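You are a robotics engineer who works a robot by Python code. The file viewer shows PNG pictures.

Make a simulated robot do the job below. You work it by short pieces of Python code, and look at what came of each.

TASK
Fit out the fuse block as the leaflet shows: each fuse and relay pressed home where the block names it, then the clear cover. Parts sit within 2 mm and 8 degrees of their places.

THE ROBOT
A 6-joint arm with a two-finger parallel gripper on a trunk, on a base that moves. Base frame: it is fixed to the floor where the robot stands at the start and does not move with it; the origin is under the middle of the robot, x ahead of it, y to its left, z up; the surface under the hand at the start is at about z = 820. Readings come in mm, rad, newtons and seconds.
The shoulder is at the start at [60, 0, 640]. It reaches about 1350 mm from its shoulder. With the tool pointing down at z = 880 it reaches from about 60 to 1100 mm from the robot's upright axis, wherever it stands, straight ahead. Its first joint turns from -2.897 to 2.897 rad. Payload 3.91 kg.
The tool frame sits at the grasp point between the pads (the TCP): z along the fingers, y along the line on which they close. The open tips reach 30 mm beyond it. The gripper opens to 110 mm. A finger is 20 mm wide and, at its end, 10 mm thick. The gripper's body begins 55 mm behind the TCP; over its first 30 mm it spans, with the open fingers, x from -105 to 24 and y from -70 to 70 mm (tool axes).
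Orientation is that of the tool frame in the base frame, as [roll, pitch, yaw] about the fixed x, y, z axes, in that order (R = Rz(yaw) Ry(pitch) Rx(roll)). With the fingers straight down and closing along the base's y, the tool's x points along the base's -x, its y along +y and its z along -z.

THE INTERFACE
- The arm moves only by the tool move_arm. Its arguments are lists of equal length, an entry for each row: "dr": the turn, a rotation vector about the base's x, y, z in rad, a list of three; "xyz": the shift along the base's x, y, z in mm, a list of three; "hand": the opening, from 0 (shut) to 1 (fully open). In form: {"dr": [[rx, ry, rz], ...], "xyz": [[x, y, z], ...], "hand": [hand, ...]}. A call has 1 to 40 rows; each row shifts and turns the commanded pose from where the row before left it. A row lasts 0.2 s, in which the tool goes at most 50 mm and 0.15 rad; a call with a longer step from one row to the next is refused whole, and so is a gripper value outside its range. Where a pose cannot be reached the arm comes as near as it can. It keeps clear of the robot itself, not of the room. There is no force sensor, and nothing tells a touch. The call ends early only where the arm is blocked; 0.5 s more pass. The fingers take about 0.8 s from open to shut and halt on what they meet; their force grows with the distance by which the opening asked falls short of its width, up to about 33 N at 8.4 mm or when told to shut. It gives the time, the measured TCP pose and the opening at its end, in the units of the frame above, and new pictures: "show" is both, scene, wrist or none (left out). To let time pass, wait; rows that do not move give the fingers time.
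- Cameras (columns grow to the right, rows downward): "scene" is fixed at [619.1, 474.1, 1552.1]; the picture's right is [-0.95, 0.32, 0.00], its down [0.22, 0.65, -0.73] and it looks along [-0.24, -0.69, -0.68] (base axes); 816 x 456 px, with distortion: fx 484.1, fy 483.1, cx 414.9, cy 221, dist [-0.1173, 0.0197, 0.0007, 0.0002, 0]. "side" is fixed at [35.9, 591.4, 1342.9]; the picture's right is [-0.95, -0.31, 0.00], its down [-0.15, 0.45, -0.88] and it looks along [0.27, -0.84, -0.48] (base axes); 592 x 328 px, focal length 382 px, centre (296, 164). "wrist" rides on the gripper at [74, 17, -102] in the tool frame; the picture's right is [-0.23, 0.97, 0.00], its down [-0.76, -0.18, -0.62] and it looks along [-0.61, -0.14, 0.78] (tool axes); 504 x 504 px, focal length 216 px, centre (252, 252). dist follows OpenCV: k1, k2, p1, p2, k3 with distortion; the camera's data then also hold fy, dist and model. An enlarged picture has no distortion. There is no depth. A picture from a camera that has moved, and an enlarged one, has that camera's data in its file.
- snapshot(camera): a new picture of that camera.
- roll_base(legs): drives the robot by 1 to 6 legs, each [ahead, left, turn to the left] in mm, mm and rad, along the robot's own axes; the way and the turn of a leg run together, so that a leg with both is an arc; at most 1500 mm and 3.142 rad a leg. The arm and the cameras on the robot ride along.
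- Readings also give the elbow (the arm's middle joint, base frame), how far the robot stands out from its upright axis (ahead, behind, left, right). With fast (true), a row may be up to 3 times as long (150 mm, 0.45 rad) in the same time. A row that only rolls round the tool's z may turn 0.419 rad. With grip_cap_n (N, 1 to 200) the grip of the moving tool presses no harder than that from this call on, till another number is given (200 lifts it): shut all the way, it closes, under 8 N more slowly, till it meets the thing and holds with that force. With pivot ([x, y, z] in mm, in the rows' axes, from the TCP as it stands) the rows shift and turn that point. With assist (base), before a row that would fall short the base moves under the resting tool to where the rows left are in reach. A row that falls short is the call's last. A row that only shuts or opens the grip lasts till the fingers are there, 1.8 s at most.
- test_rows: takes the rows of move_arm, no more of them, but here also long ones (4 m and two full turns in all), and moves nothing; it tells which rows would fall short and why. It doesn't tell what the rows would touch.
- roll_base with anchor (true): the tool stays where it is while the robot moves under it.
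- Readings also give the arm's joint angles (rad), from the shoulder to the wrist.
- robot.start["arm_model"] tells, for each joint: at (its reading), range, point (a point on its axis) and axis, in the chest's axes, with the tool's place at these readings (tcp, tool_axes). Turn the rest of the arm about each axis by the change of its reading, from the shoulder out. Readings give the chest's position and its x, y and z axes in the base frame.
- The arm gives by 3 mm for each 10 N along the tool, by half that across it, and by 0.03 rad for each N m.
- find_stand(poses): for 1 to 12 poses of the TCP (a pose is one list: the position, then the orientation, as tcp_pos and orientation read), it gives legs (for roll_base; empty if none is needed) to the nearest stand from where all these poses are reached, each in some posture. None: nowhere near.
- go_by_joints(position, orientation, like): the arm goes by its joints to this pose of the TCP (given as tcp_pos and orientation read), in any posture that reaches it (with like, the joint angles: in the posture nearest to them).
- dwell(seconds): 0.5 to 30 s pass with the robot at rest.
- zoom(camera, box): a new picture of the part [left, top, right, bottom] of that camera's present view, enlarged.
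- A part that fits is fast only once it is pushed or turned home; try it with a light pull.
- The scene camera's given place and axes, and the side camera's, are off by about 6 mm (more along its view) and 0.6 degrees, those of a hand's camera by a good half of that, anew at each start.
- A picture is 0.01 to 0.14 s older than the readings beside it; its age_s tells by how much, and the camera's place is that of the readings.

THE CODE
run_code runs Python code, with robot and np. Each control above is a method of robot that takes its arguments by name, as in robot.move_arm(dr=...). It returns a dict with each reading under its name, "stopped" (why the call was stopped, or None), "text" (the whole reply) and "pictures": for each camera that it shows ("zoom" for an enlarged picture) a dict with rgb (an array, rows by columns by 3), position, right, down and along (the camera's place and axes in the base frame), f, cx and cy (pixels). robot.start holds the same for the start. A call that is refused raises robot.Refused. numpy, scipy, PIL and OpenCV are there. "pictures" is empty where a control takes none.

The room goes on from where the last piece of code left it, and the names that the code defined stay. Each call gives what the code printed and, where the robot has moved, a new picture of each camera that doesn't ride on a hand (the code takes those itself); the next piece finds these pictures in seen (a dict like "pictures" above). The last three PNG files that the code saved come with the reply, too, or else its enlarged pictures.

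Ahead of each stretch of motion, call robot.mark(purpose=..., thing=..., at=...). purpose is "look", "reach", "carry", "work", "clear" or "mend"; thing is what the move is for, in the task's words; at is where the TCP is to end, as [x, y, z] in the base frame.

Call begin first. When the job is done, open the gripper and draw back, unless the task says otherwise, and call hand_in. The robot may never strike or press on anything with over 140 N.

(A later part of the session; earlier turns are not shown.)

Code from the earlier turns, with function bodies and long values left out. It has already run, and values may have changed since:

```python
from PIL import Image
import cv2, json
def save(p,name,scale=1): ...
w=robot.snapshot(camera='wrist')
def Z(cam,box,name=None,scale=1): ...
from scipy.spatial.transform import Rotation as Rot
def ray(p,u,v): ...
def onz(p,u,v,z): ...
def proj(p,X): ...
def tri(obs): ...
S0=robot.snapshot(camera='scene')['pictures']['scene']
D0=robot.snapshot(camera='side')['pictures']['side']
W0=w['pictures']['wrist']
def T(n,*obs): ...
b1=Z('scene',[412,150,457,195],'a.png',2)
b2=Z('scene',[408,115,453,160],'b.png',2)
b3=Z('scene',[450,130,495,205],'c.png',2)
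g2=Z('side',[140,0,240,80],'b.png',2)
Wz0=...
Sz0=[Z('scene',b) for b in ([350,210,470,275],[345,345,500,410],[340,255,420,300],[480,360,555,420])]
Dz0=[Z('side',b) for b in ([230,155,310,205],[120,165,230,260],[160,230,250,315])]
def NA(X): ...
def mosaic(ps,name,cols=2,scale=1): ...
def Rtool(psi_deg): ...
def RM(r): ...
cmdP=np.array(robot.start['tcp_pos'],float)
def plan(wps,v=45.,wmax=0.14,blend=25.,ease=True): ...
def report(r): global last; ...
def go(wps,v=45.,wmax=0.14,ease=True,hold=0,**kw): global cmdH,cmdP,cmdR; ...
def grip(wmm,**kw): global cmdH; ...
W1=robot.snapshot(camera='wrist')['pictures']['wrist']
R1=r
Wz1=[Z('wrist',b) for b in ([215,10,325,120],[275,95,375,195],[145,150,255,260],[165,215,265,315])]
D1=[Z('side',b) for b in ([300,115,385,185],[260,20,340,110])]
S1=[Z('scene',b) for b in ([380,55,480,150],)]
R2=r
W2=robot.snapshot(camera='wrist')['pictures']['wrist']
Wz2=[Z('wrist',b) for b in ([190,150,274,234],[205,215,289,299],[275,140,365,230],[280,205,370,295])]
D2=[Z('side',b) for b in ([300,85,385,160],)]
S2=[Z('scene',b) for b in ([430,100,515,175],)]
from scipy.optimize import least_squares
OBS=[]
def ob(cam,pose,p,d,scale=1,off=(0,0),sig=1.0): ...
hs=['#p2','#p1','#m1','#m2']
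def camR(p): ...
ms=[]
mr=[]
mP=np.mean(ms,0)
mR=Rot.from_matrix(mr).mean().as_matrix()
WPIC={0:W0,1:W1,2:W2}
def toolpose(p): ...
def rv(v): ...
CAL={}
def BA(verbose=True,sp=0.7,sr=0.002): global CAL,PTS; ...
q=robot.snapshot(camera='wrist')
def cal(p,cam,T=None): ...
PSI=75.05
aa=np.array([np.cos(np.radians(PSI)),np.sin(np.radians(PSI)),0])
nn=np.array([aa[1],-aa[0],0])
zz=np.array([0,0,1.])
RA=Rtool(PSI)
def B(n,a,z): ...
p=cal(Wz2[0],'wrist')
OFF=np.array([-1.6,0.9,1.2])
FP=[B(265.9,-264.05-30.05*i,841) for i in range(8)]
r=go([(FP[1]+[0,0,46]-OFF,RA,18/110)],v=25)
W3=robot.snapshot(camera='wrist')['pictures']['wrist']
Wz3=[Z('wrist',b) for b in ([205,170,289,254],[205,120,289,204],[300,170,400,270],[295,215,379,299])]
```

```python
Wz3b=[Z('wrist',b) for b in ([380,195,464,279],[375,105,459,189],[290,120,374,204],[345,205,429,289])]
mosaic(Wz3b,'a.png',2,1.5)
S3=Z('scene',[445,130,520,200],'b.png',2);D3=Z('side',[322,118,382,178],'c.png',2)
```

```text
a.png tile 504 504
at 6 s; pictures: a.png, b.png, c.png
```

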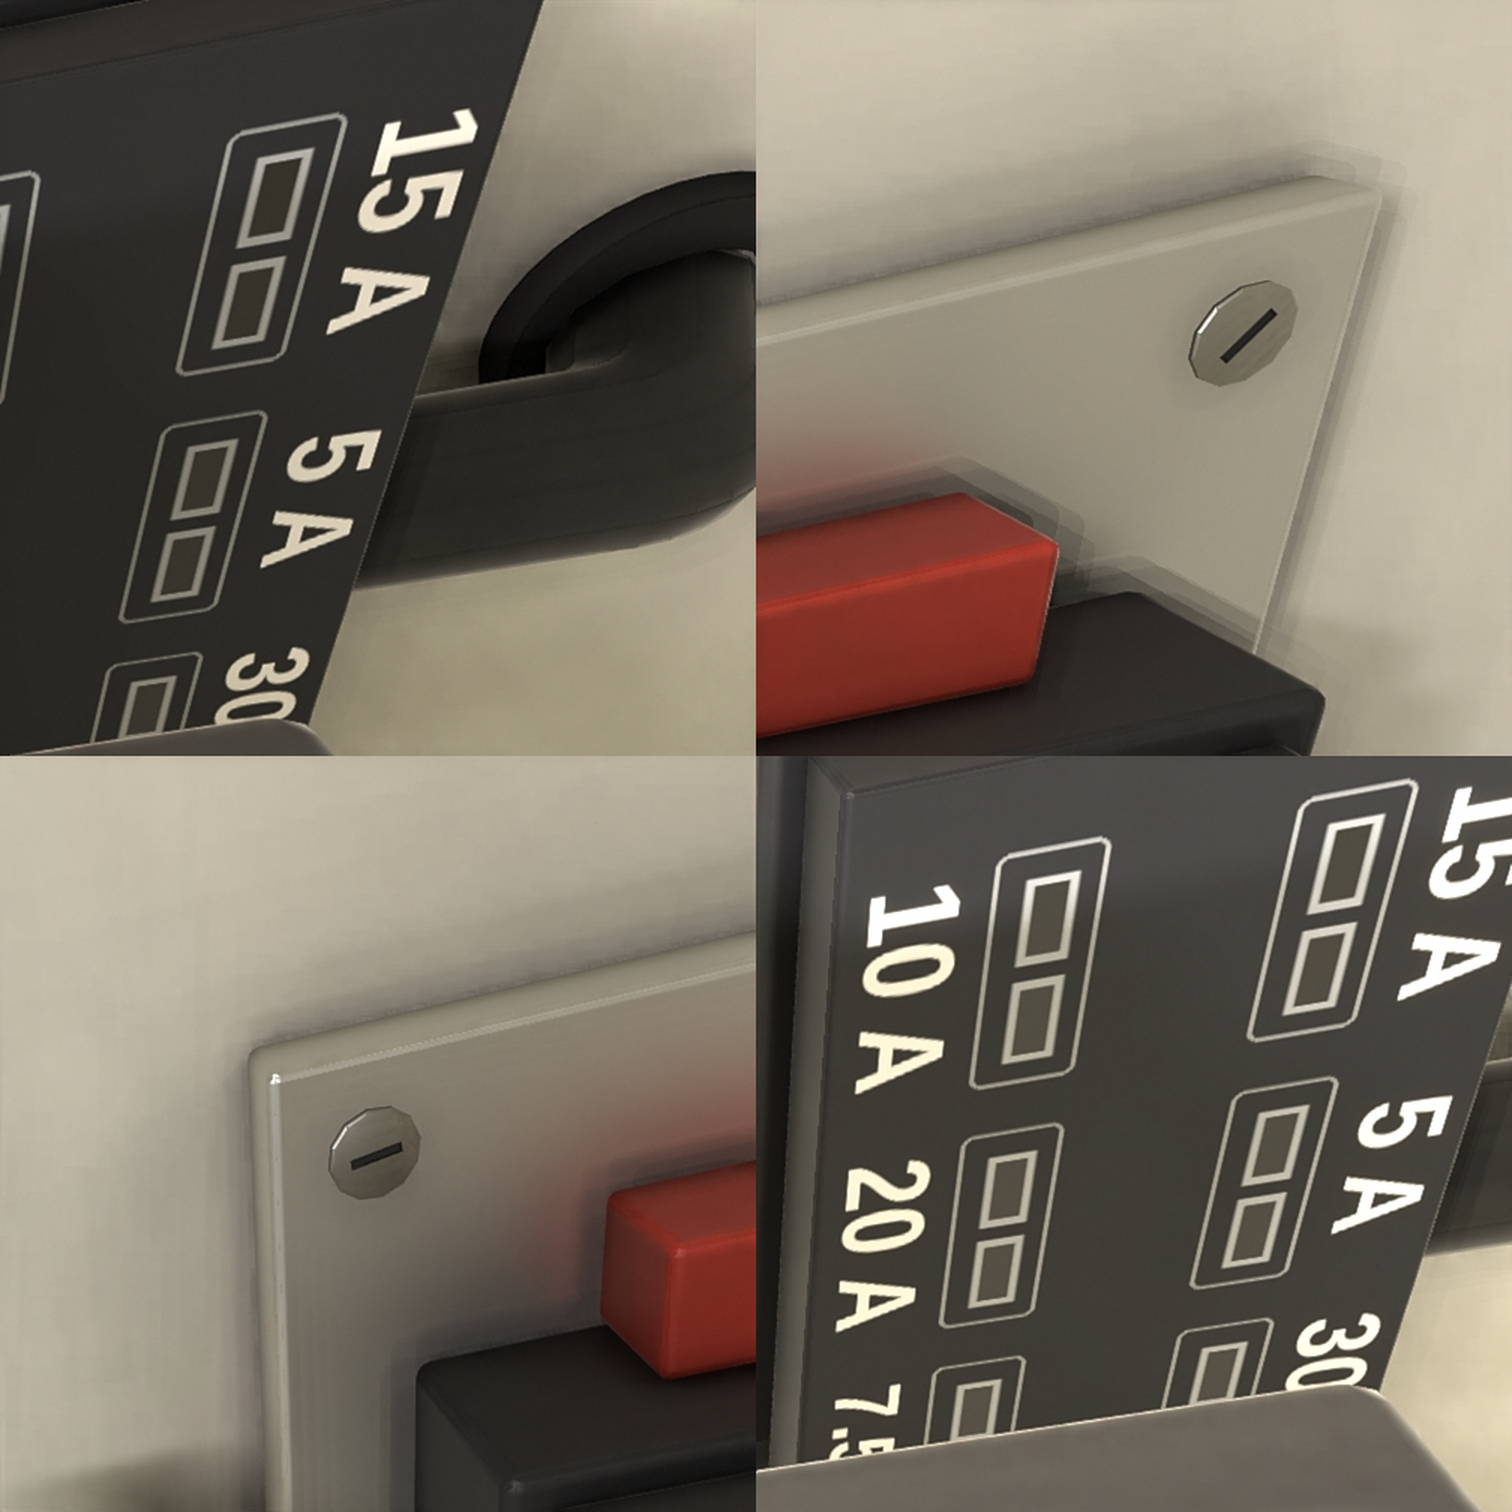

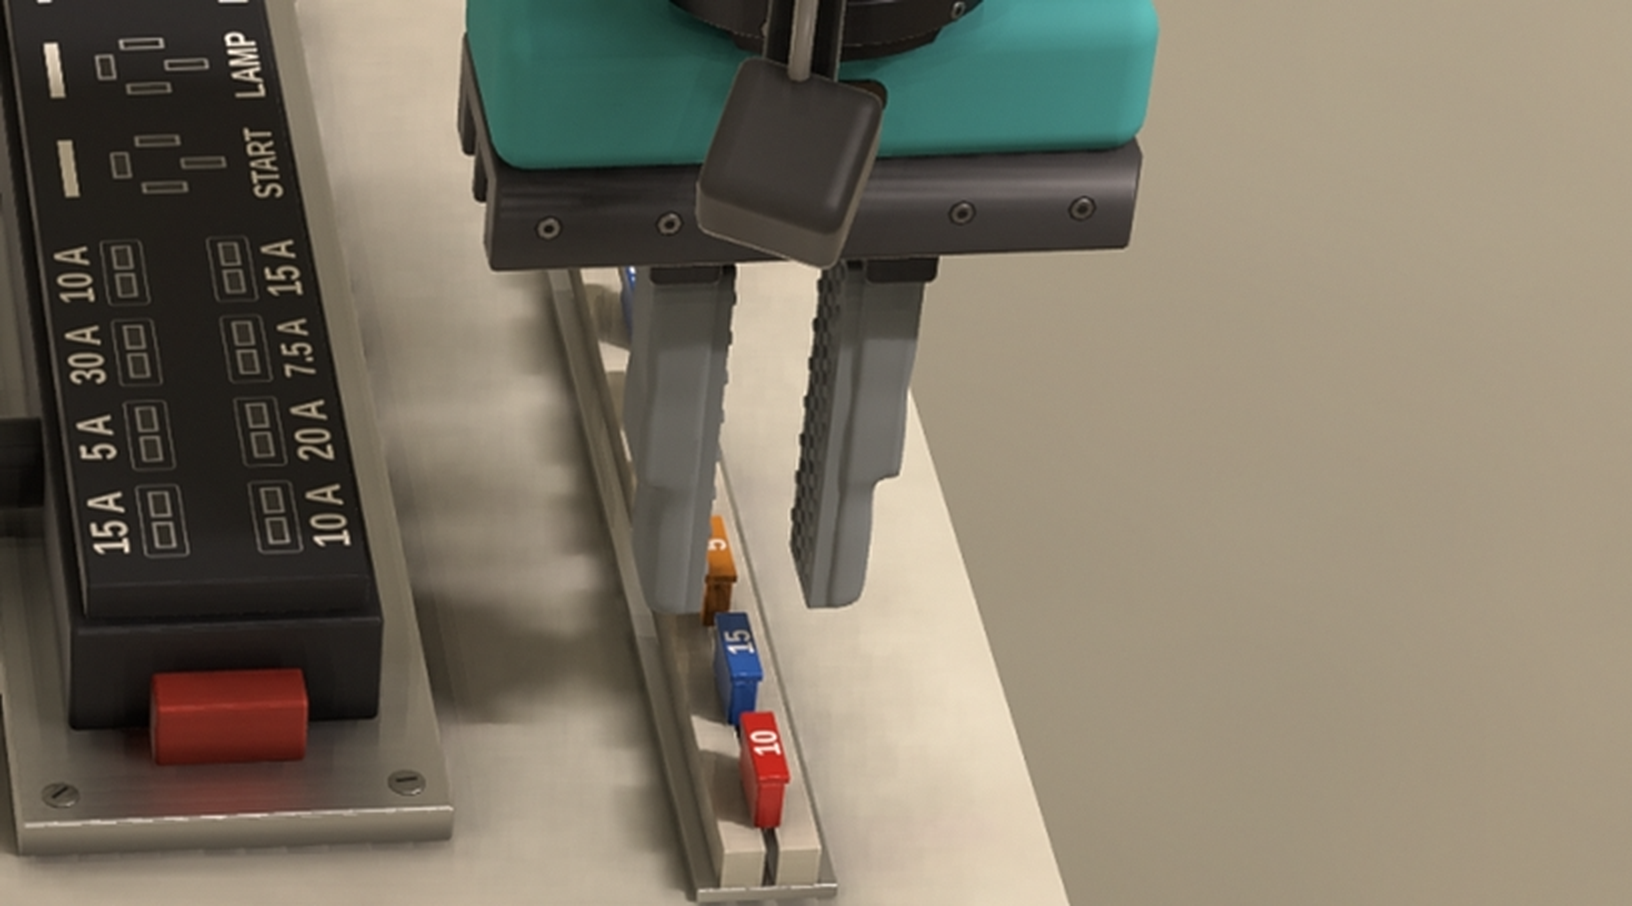

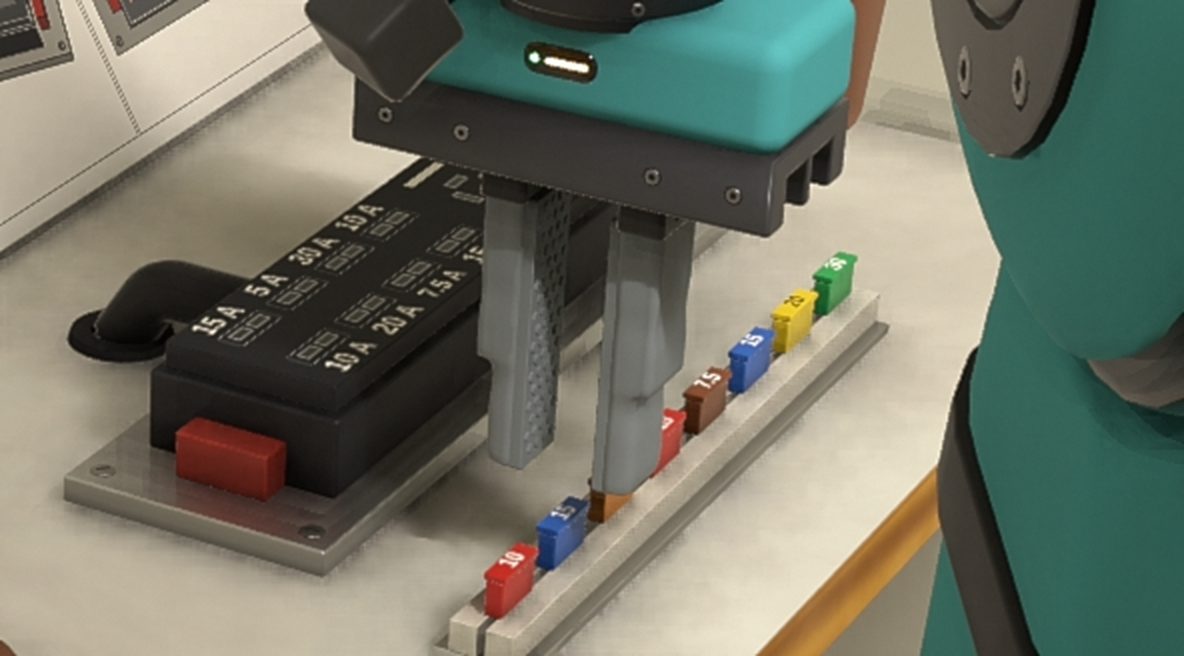

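```python
def ctr(q):
    a,b,c,d=[np.array([*x,1.]) for x in q];X=np.cross(np.cross(a,c),np.cross(b,d));return tuple(X[:2]/X[2])
OBS=[o for o in OBS if not(o[1]==2 and o[0]=='wrist' and o[2][0]=='F')]
ob('wrist',2,Wz2[0],dict(F0=ctr([(262,232),(315,221),(364,383),(313,394)]),F1=ctr([(345,483),(393,472),(435,611),(389,621)])),1.5)
ob('wrist',2,Wz2[1],dict(F2=ctr([(1038,109),(1082,101),(1120,223),(1077,231)]),F3=ctr([(1098,295),(1138,289),(1170,395),(1131,401)]),F4=ctr([(1151,457),(1188,451),(1217,544),(1181,549)]),F5=ctr([(1199,598),(1233,594),(1261,676),(1226,680)])),1.5,(756,0))
WPIC[3]=W3;WID={0:110,1:110,2:88,3:18}
ob('wrist',3,Wz3[0],dict(F1=ctr([(353,293),(426,278),(474,480),(406,490)])),1.5)
ob('wrist',3,Wz3[1],dict(F0=ctr([(1005,364),(1085,345),(1147,597),(1073,612)])),1.5,(756,0))
ob('wrist',3,Wz3[0],{'#tmA':(260,415),'#tpA':(515,362)},1.5,sig=2)
ob('wrist',3,Wz3b[0],dict(A0=(259,250),A1=(190,524)),1.5)
ob('wrist',3,Wz3b[1],dict(s1=(1248,336)),1.5,(756,0))
ob('wrist',3,Wz3b[2],dict(s2=(376,1156)),1.5,(0,756))
ob('wrist',3,Wz3b[3],dict(N0=(1039,969),N1=(1001,1231),A0=(1329,918),A1=(1262,1190)),1.5,(756,756))
ob('scene',3,S3,dict(zip(hs+['#tpA','#tmA','#tmB'],[(548,228),(669,223),(961,212),(1082,208),(699,611),(808,606),(791,550)])),2)
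ob('side',3,D3,dict(zip(hs+['#tpA','#tpB','#tmA'],[(386,114),(461,132),(652,176),(733,195),(522,468),(553,443),(593,488)])),2)
def BA(verbose=True,sp=0.7,sr=0.002):
    global CAL,PTS,TOOL,HAND
    names=sorted({o[2] for o in OBS if o[2][0]!='#'});pk=sorted(WPIC)
    nom={'scene':(S0['position'],camR(S0)),'side':(D0['position'],camR(D0))}
    TP={k:toolpose(WPIC[k]) for k in pk}
    X0=[]
    for n in names:
        A=np.zeros((3,3));b=np.zeros(3)
        for c,k,m,x,y,s in OBS:
            if m!=n: continue
            o,R=nom[c] if c!='wrist' else (WPIC[k]['position'],camR(WPIC[k]))
            d=R@[x,y,1];d/=np.linalg.norm(d);M=np.eye(3)-np.outer(d,d);A+=M;b+=M@o
        X0.append(np.linalg.solve(A+1e-9*np.eye(3),b))
    K=25
    x0=np.concatenate([np.zeros(18),[24,26,47,-62,0,0,0],np.zeros(6*len(pk)),np.ravel(X0)])
    ni={n:i for i,n in enumerate(names)}
    def unpack(x):
        C={c:(nom[c][0]+x[6*i:6*i+3],rv(x[6*i+3:6*i+6]/1000)@nom[c][1]) for i,c in enumerate(['scene','side'])}
        C['mount']=(mP+x[12:15],rv(x[15:18]/1000)@mR)
        Tl={k:(TP[k][0]+x[K+6*i:K+3+6*i],rv(x[K+3+6*i:K+6+6*i]/1000)@TP[k][1]) for i,k in enumerate(pk)}
        xs,y1,y2,zs,ft,fw,fo=x[18:K]
        def Hp(n,k):
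            g=WID.get(k,0)/2+fo
            return {'#p2':[xs,y2,zs],'#p1':[xs,y1,zs],'#m1':[xs,-y1,zs],'#m2':[xs,-y2,zs],'#tmA':[10+fw,-g,30+ft],'#tmB':[-10-fw,-g,30+ft],'#tpA':[10+fw,g,30+ft],'#tpB':[-10-fw,g,30+ft]}[n]
        return C,Tl,Hp,x[K+6*len(pk):].reshape(-1,3)
    def res(x):
        C,Tl,Hp,X=unpack(x);out=[]
        for c,k,n,u,v,s in OBS:
            P=X[ni[n]] if n[0]!='#' else Tl[k][0]+Tl[k][1]@Hp(n,k)
            if c=='wrist': o=Tl[k][0]+Tl[k][1]@C['mount'][0];R=Tl[k][1]@C['mount'][1]
            else: o,R=C[c]
            q=R.T@(P-o);out+=[(q[0]/q[2]-u)/s,(q[1]/q[2]-v)/s]
        pr=[x[0:3]/6,x[3:6]/8,x[6:9]/6,x[9:12]/8,x[12:15]/3,x[15:18]/5,[x[22]/0.1,x[23]/1,x[24]/1]]
        for i in range(len(pk)): pr+=[x[K+6*i:K+3+6*i]/sp,x[K+3+6*i:K+6+6*i]/(sr*1000)]
        return np.concatenate([out]+pr)
    s=least_squares(res,x0,loss='soft_l1',f_scale=1.5,x_scale='jac')
    C,Tl,Hp,X=unpack(s.x);CAL=C;PTS=dict(zip(names,X));TOOL=Tl;HAND=s.x[18:K]
    rr=res(s.x)[:2*len(OBS)].reshape(-1,2)
    if verbose:
        print('rms',np.sqrt((rr**2).mean()));print('scene',s.x[:6],'side',s.x[6:12],'mount',s.x[12:18],'hand',s.x[18:K])
        print(s.x[K:K+6*len(pk)].reshape(-1,6))
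        for o,e in zip(OBS,rr):
            if np.abs(e).max()>2: print(o[:3],e)
        cov=np.linalg.inv(s.jac.T@s.jac);print('sd',np.sqrt(np.diag(cov))[:K])
    return s
s=BA()
for n,X in PTS.items(): print(n,NA(X),end='; ')
P,R=TOOL[3];print('\ntool',NA(P),'tip',NA(P+30*R[:,2]),Rot.from_matrix(R@RA.T).as_rotvec()*1000,'cmd',NA(cmdP))
```

```text
rms 0.37375301332231636
scene [ -6.2 -10.9 -10.7 -10.4   7.4   5.5] side [ 2.2  2.2  5.1 -7.  -1.2 -1.4] mount [ 3.7  2.1 -0.7  1.2  3.4 -0.5] hand [ 23.3  25.2  46.  -64.2   0.   -0.7   1. ]
[[-0.1 -0.4  1.1 -0.9  0.7 -0.1]
 [ 0.1 -0.2 -0.2  0.6  0.1  0.2]
 [ 0.4  0.6 -0.2 -1.3 -0.1  0.7]
 [-0.3  0.1 -0.3  0.7  0.7  0.4]]
('side', 0, 's1') [-0.4 -2.1]
sd [2.  1.9 1.9 1.7 1.5 1.9 2.  2.1 2.  1.8 1.5 2.  0.4 0.2 0.4 1.1 1.7 1.8 0.4 0.1 0.2 0.4 0.1 0.2 0.1]
A0 [ 372.2 -315.2  859.5]; A1 [ 372.1 -342.3  859.7]; A2 [ 372.2 -369.   859.8]; A3 [ 372.1 -396.7  859.4]; F0 [ 266.5 -262.4  843.7]; F1 [ 266.5 -292.3  843.8]; F2 [ 266.8 -322.2  843.8]; F3 [ 266.6 -352.3  843.9]; F4 [ 266.6 -382.5  843.9]; F5 [ 266.8 -412.3  844. ]; F6 [ 266.7 -442.9  844. ]; F7 [ 266.9 -473.7  843.7]; Hf [ 362.  -514.2  860. ]; Hn [ 362.  -497.7  859.8]; Hr [ 353.6 -505.8  860. ]; Hs [ 370.1 -505.8  859.9]; Lf [ 362.1 -477.9  860.1]; Ln [ 362.  -462.1  859.4]; Lr [ 353.5 -470.2  859.6]; Ls [ 369.9 -469.7  859.9]; N0 [ 351.1 -315.   859.7]; N1 [ 351.2 -342.2  859.8]; N2 [ 351.2 -369.3  859.6]; N3 [ 351.2 -396.7  859.4]; Sf [ 362.1 -442.1  859.8]; Sn [ 361.9 -425.8  859.4]; Sr [ 353.4 -433.6  859.7]; Ss [ 370.  -434.   859.5]; h1 [ 528.  -146.1  830.6]; h2 [ 485.1 -143.5  830.5]; h3 [ 442.1 -140.5  830.6]; jfl [430.5 -81.7 834.3]; jfr [332.3 -81.9 833.8]; jnl [430.1 198.7 833.7]; jnr [332.1 198.6 833.8]; knob [454.3 264.9 834. ]; lfBL [ 495.9 -210.3  826.5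]; lfin [ 499.1 -220.6  830.6]; s1 [ 393.7 -275.1  827.9]; s2 [ 329.6 -275.3  827.8]; 
tool [ 266.2 -294.4  886.9] tip [ 266.1 -294.4  856.9] [3.2 4.1 2.7] cmd [ 267.7 -294.6  885.8]
at 6 s; pictures: none, as the robot has not moved
```

```python
FP=[B(266.5+0.04*i,-262.3-30.0*i,843.8) for i in range(8)]
OFF=B(-1.5,0.2,1.1)
r=go([(FP[1]+[0,0,21]-OFF,RA,16/110)],v=12)
r=grip(0)
W4=robot.snapshot(camera='wrist')['pictures']['wrist']
print(NA(toolpose(W4)[0]))
HB=[210,180,294,264]
Wz4=[Z('wrist',b) for b in (HB,[205,125,289,209],[375,225,459,309],[300,120,470,290])]
mosaic(Wz4,'a.png',2,1.5)
S4=Z('scene',[455,150,505,200],'b.png',1.5);D4=Z('side',[330,145,370,182],'c.png',2)
```

```text
t 7.2 tcp [182.5, -350.4, 864.4] err [-1.   1.3  0.7] rot mrad [1.2 4.4 5.1] w 16.2 
t 7.8 tcp [182.3, -350.3, 864.6] err [-1.2  1.4  0.9] rot mrad [-1.6 -2.3  4.1] w 5.0 
[ 265.8 -292.6  864.8]
a.png tile 504 504
at 8 s; pictures: scene, side, a.png, b.png, c.png
```

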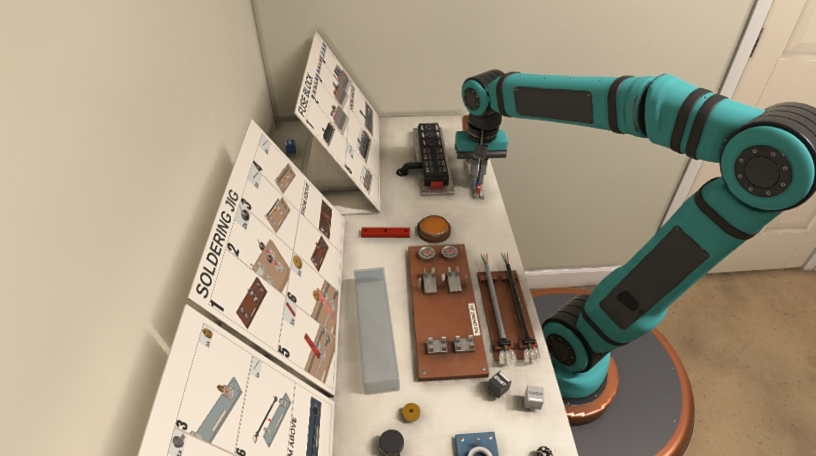

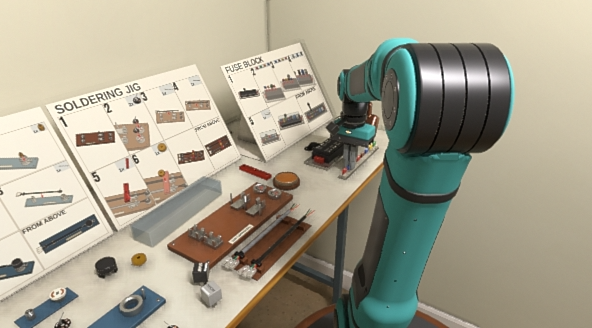

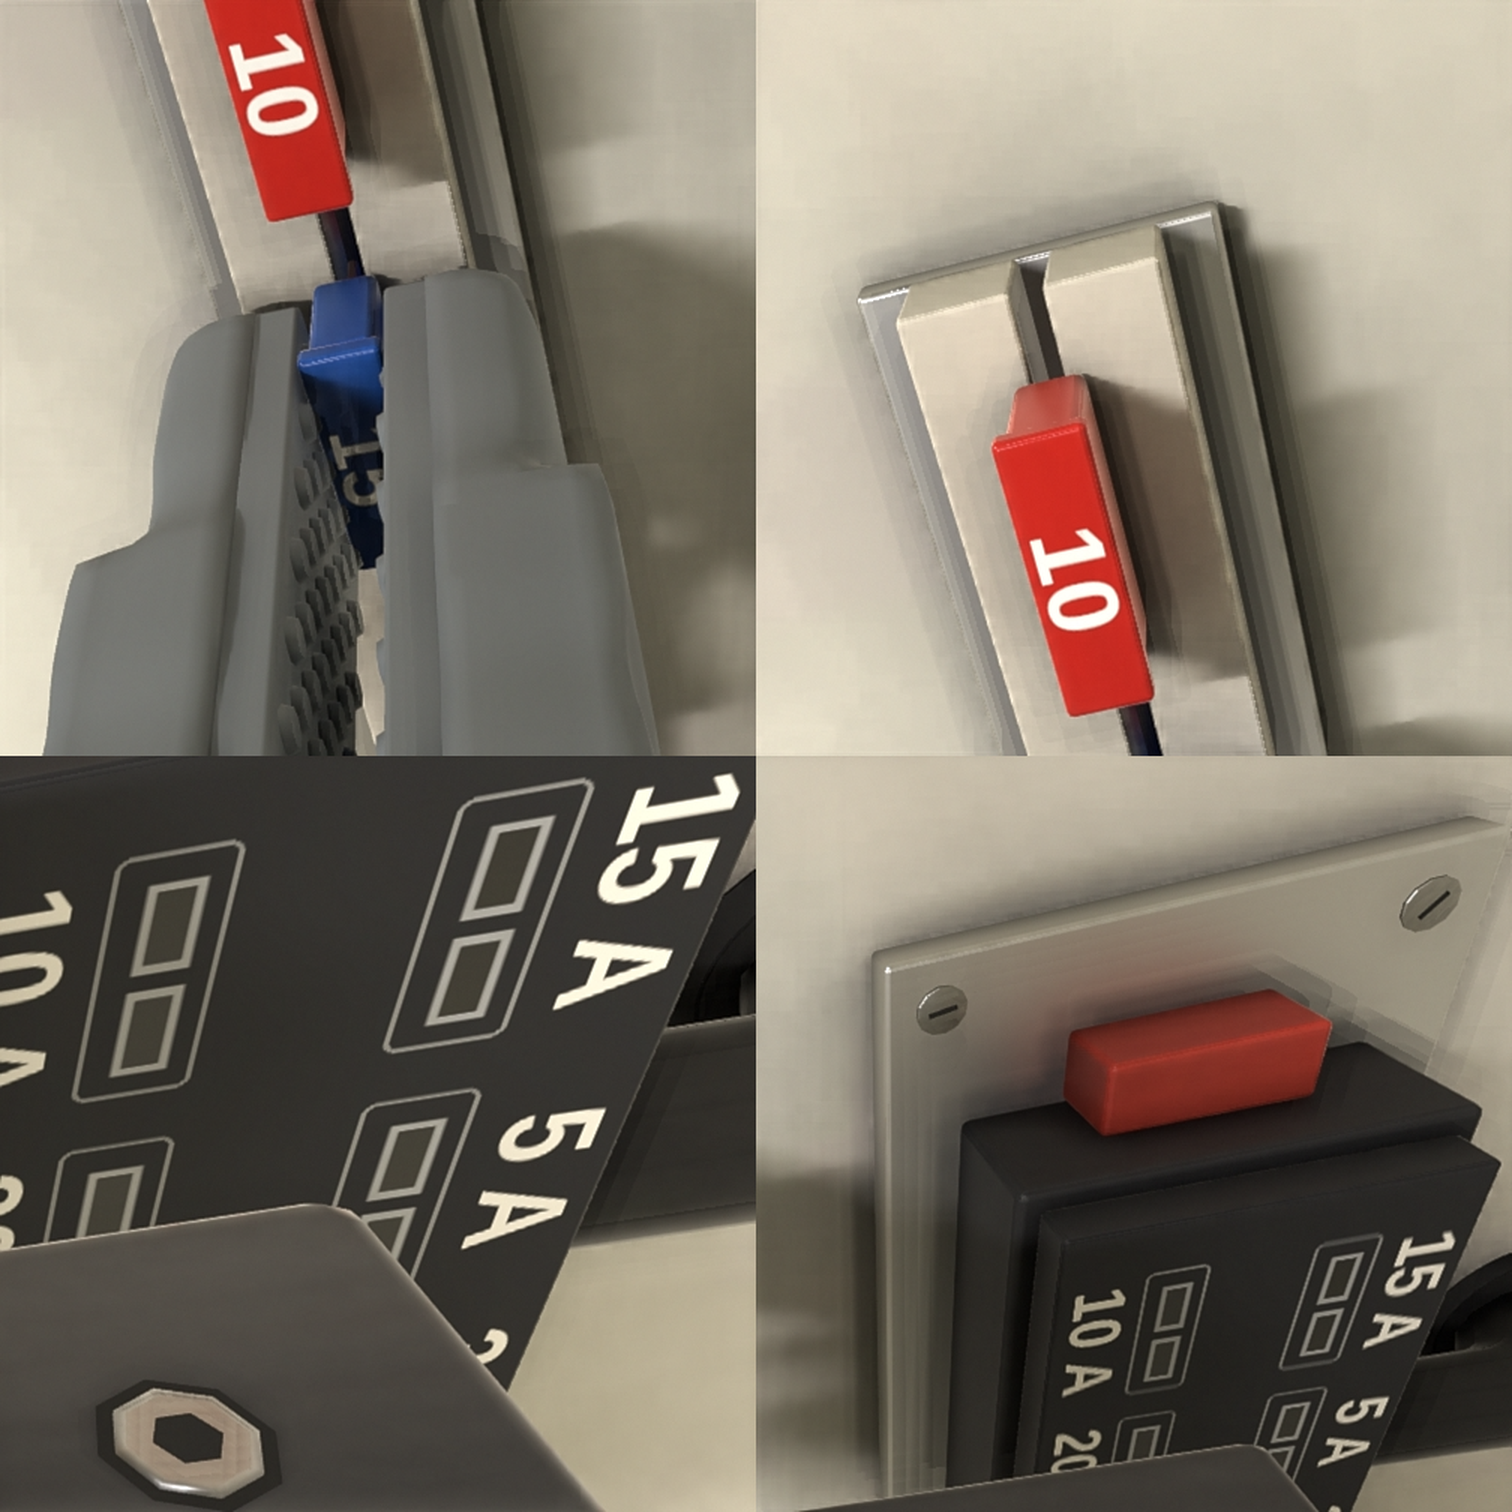

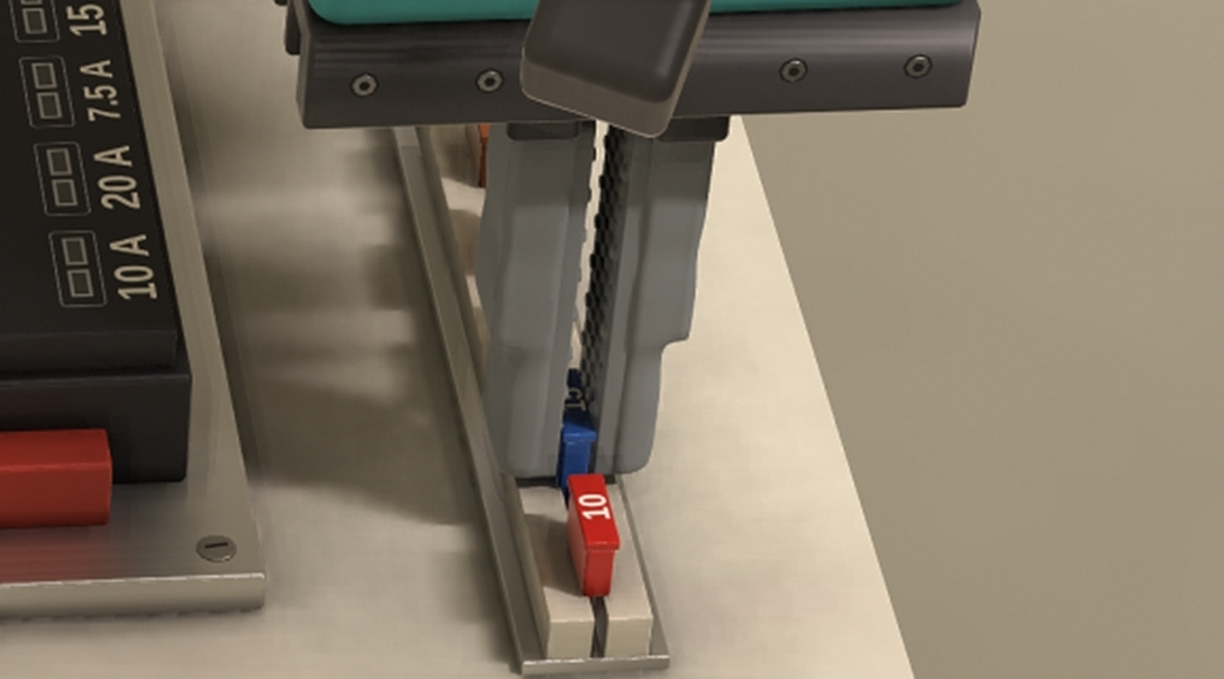

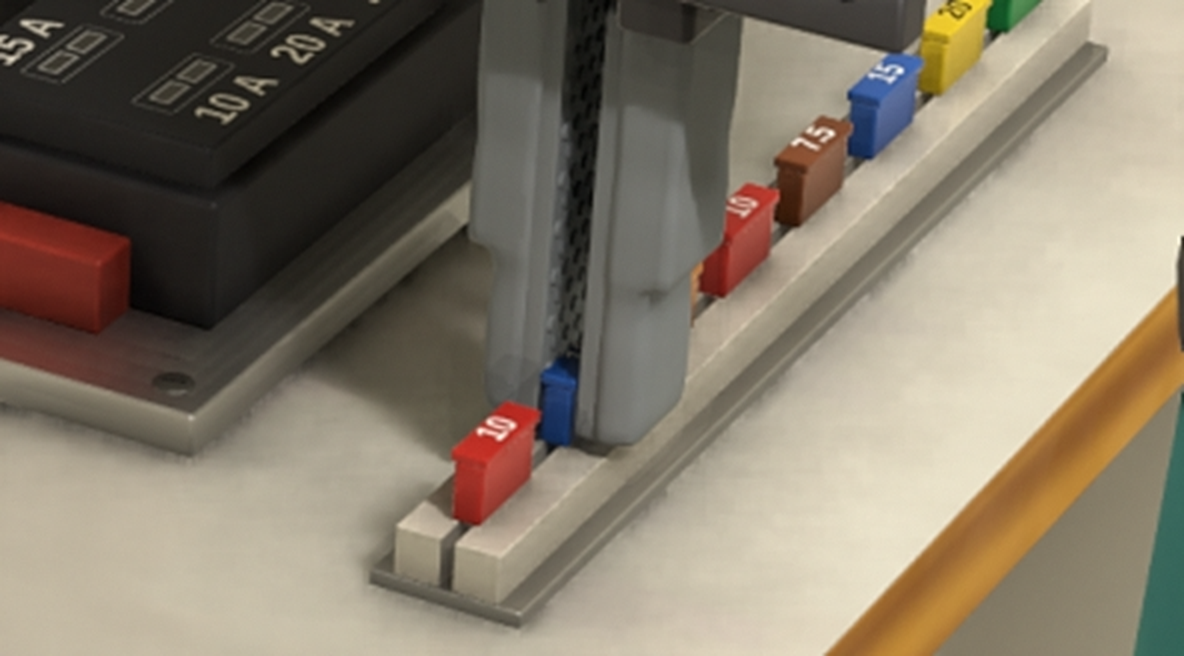

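```python
WPIC[4]=W4;WID[4]=5.0
ob('wrist',4,Wz4[1],dict(F0=ctr([(992,450),(1086,428),(1154,698),(1070,717)])),1.5,(756,0))
ob('wrist',4,Wz4[2],dict(A0=(487,921),N0=(157,979)),1.5,(0,756))
ob('wrist',4,Wz4[3],dict(s2=(943,1012),s1=(1434,904)),1.5,(756,756))
ob('wrist',4,Wz4[0],{'#tmA':(296,307),'#tpA':(384,291)},1.5,sig=2)
ob('scene',4,S4,dict(zip(hs,[(364,85),(489,80),(793,70),(918,66)])),1.5)
s=BA()
print(NA(TOOL[4][0]),Rot.from_matrix(TOOL[4][1]@RA.T).as_rotvec()*1000,NA(cmdP),NA(PTS['A0']),NA(PTS['F1']))
ZB=859.7
SL={f'{r_}{i}':B(n_,-315.1-27.1*i,ZB) for r_,n_ in (('A',372.15),('N',351.15)) for i in range(4)}
tgt=SL['A0']+[0,0,44]-OFF
robot.mark(purpose='carry',thing='15 A fuse',at=(SL['A0']+[0,0,33]).tolist())
p0=cmdP.copy()
r=go([(p0+[0,0,14],None,None,14),(p0+B(10,-2,40),None,None,25),(p0+B(45,-10,52),None,None,30),(tgt+B(-12,2,9),None,None,30),(tgt,None,None,15)])
W5=robot.snapshot(camera='wrist')['pictures']['wrist'];print(NA(toolpose(W5)[0]));save(W5,'a.png',2)
Wz5=[Z('wrist',b) for b in ([210,160,294,244],[150,170,234,254],[150,225,234,309],[150,90,310,250])]
mosaic(Wz5,'b.png',2,1.5)
```

```text
rms 0.3761723260925412
scene [ -6.4 -10.8 -10.9 -10.6   7.2   5.6] side [ 2.   2.1  4.8 -7.2 -1.4 -1.2] mount [ 3.6  2.1 -0.7  1.1  3.4 -0.7] hand [ 23.3  25.2  46.  -64.1   0.   -0.7   0.9]
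[[-0.1 -0.4  1.2 -1.1  0.7 -0.1]
 [ 0.1 -0.2 -0.2  0.4  0.   0.2]
 [ 0.5  0.6 -0.2 -1.5 -0.2  0.8]
 [-0.3  0.1 -0.2  0.5  0.5  0.6]
 [-0.1  0.  -0.1  0.7  0.4 -0.3]]
('side', 0, 's1') [-0.4 -2.2]
sd [1.9 1.8 1.8 1.6 1.4 1.8 2.  1.9 1.9 1.7 1.4 1.9 0.4 0.2 0.4 1.1 1.7 1.7 0.3 0.1 0.1 0.3 0.1 0.2 0.1]
[ 265.7 -292.6  864.7] [ 1.  -1.3  2.4] [ 268.  -292.5  863.7] [ 372.3 -315.1  859.6] [ 266.6 -292.4  843.9]
t 9.8 tcp [276.6, -398.4, 902.2] err [-3.1  2.6 -0.4] rot mrad [ 0.8 -0.8  2.1] w 5.0 
[ 371.  -314.5  902.8]
b.png tile 504 504
at 10 s; pictures: scene, side, a.png, b.png
```

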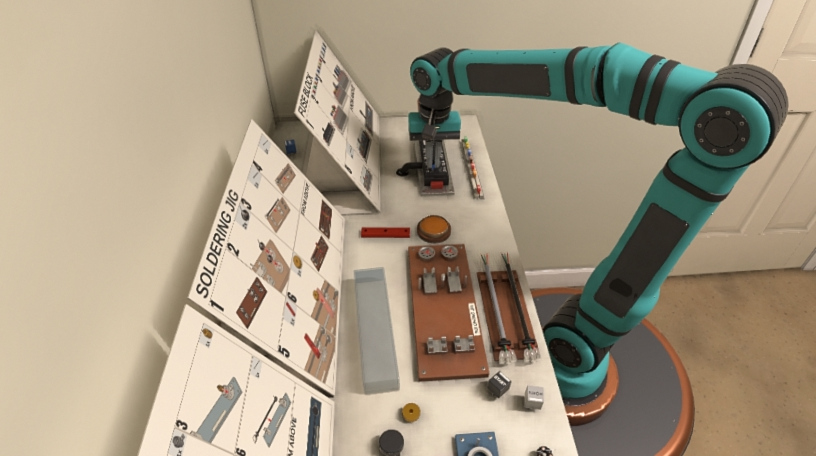

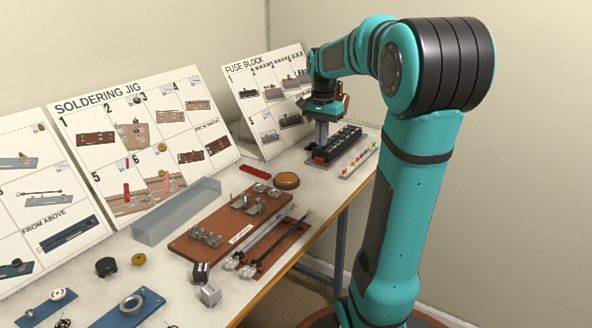

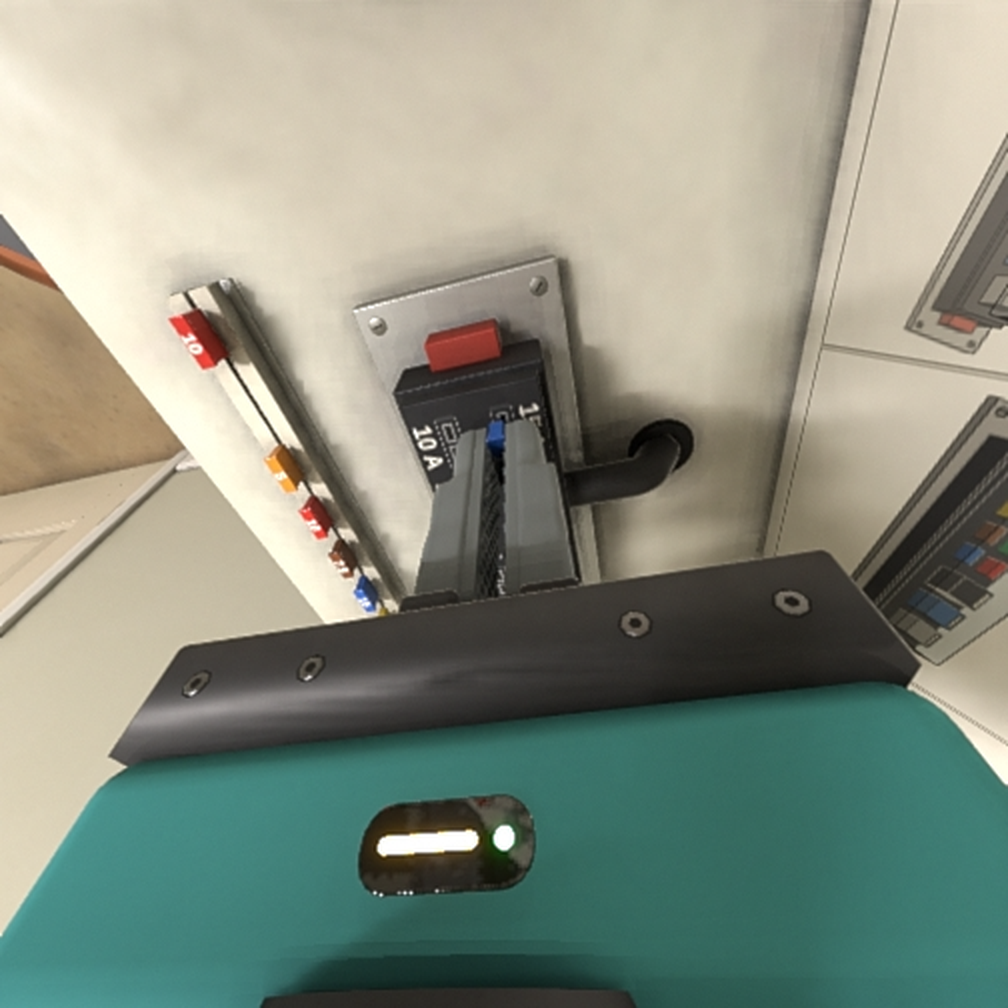

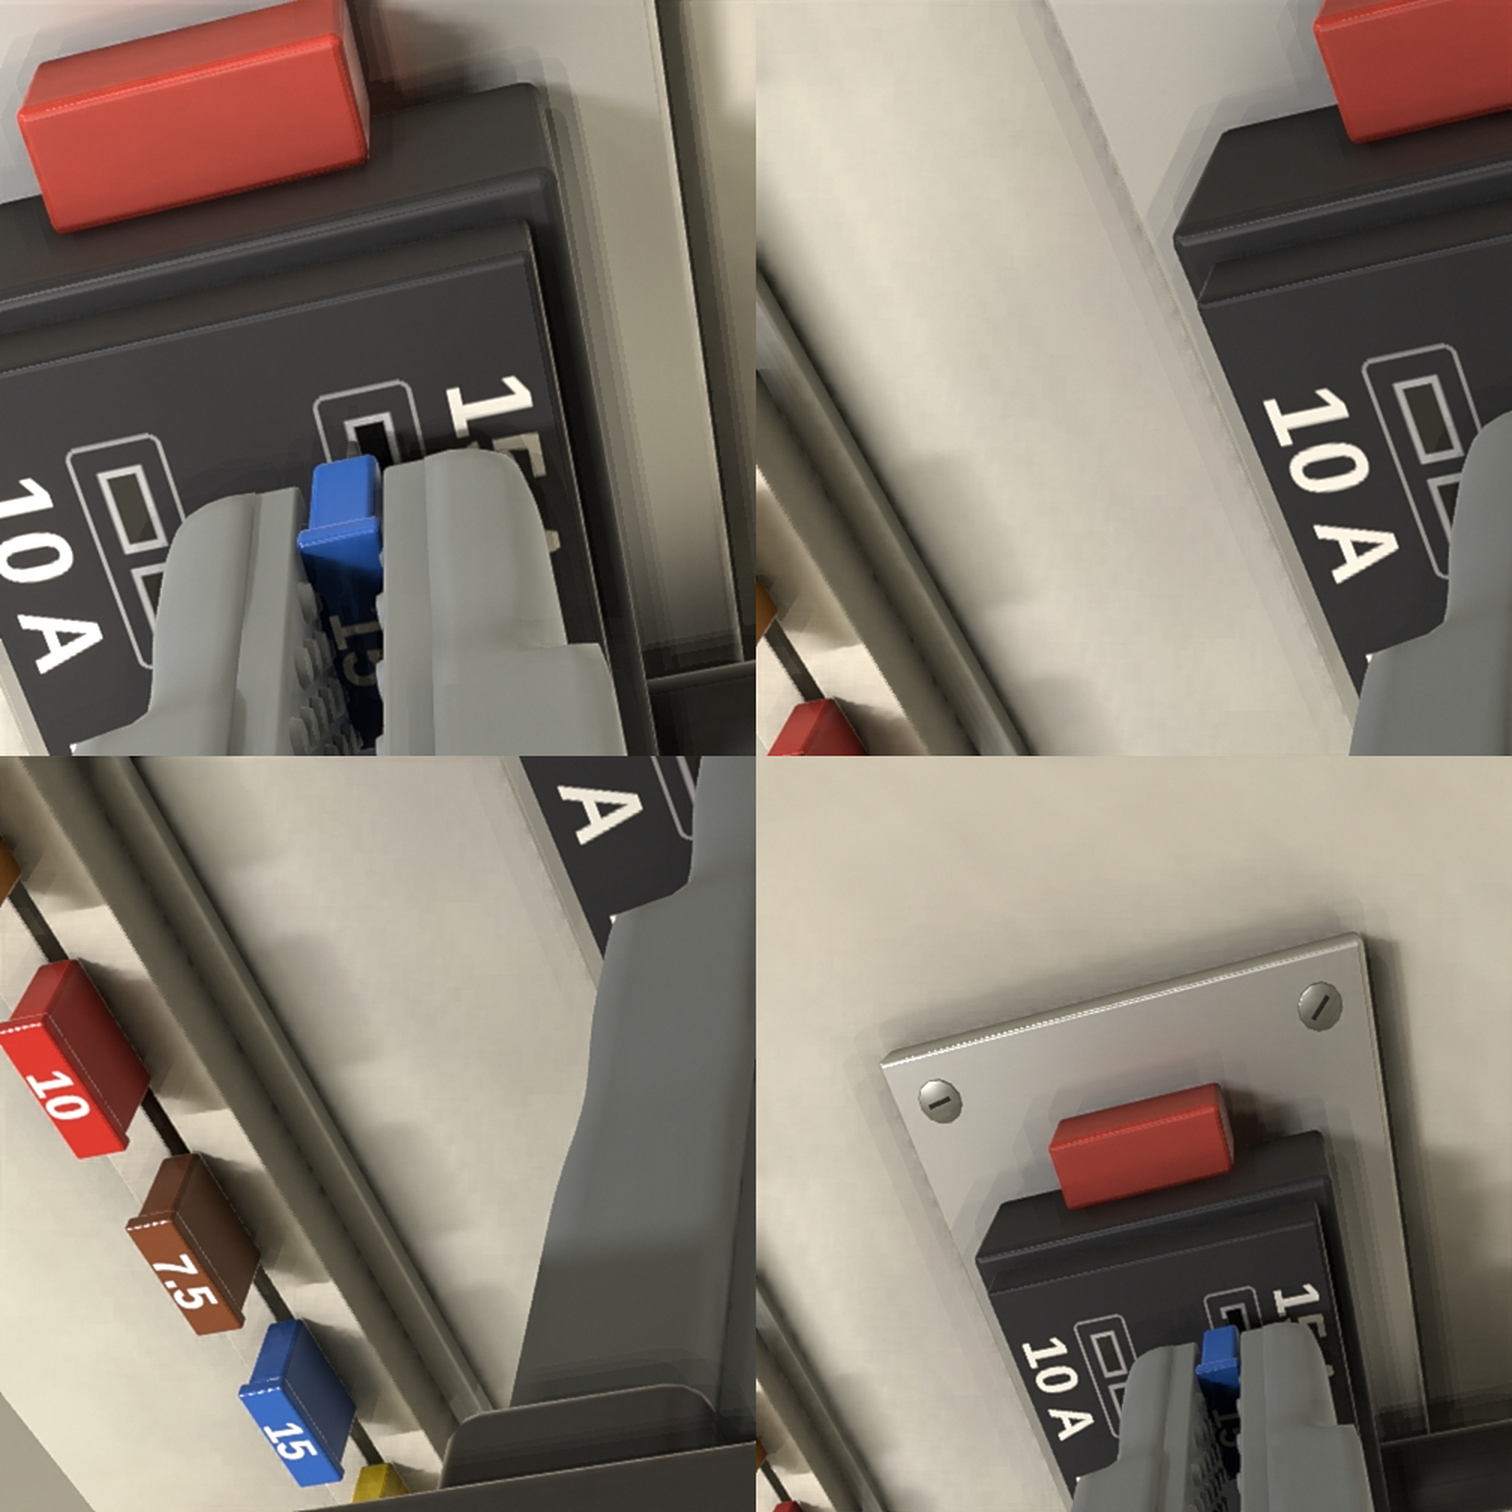

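```python
RES=8.
def rect(p,n0,n1,a0,a1,z,res=RES):
    ns=np.arange(n0,n1,1/res)+0.5/res;as_=np.arange(a1,a0,-1/res)-0.5/res
    Ng,Ag=np.meshgrid(ns,as_);X=Ng[...,None]*nn+Ag[...,None]*aa+z*zz
    uv=proj(p,X.reshape(-1,3)).reshape(*Ng.shape,2).astype(np.float32)-0.5
    im=cv2.remap(p['rgb'],uv[...,0],uv[...,1],cv2.INTER_CUBIC,borderMode=cv2.BORDER_CONSTANT)
    H,W=p['rgb'].shape[:2]
    ok=(uv[...,0]>0)&(uv[...,0]<W-1)&(uv[...,1]>0)&(uv[...,1]<H-1)
    return im,ok
ims=[rect(cal(Wz1[3],'wrist',TOOL[1]),330,394,-530,-290,ZB,6)[0],rect(cal(Wz3b[3],'wrist',TOOL[3]),330,394,-530,-290,ZB,6)[0],rect(cal(b1,'scene'),330,394,-530,-290,ZB,6)[0],rect(cal(b2,'scene'),330,394,-530,-290,ZB,6)[0]]
Image.fromarray(np.hstack(ims)).save('a.png')
```

```text
at 10 s; pictures: a.png
```

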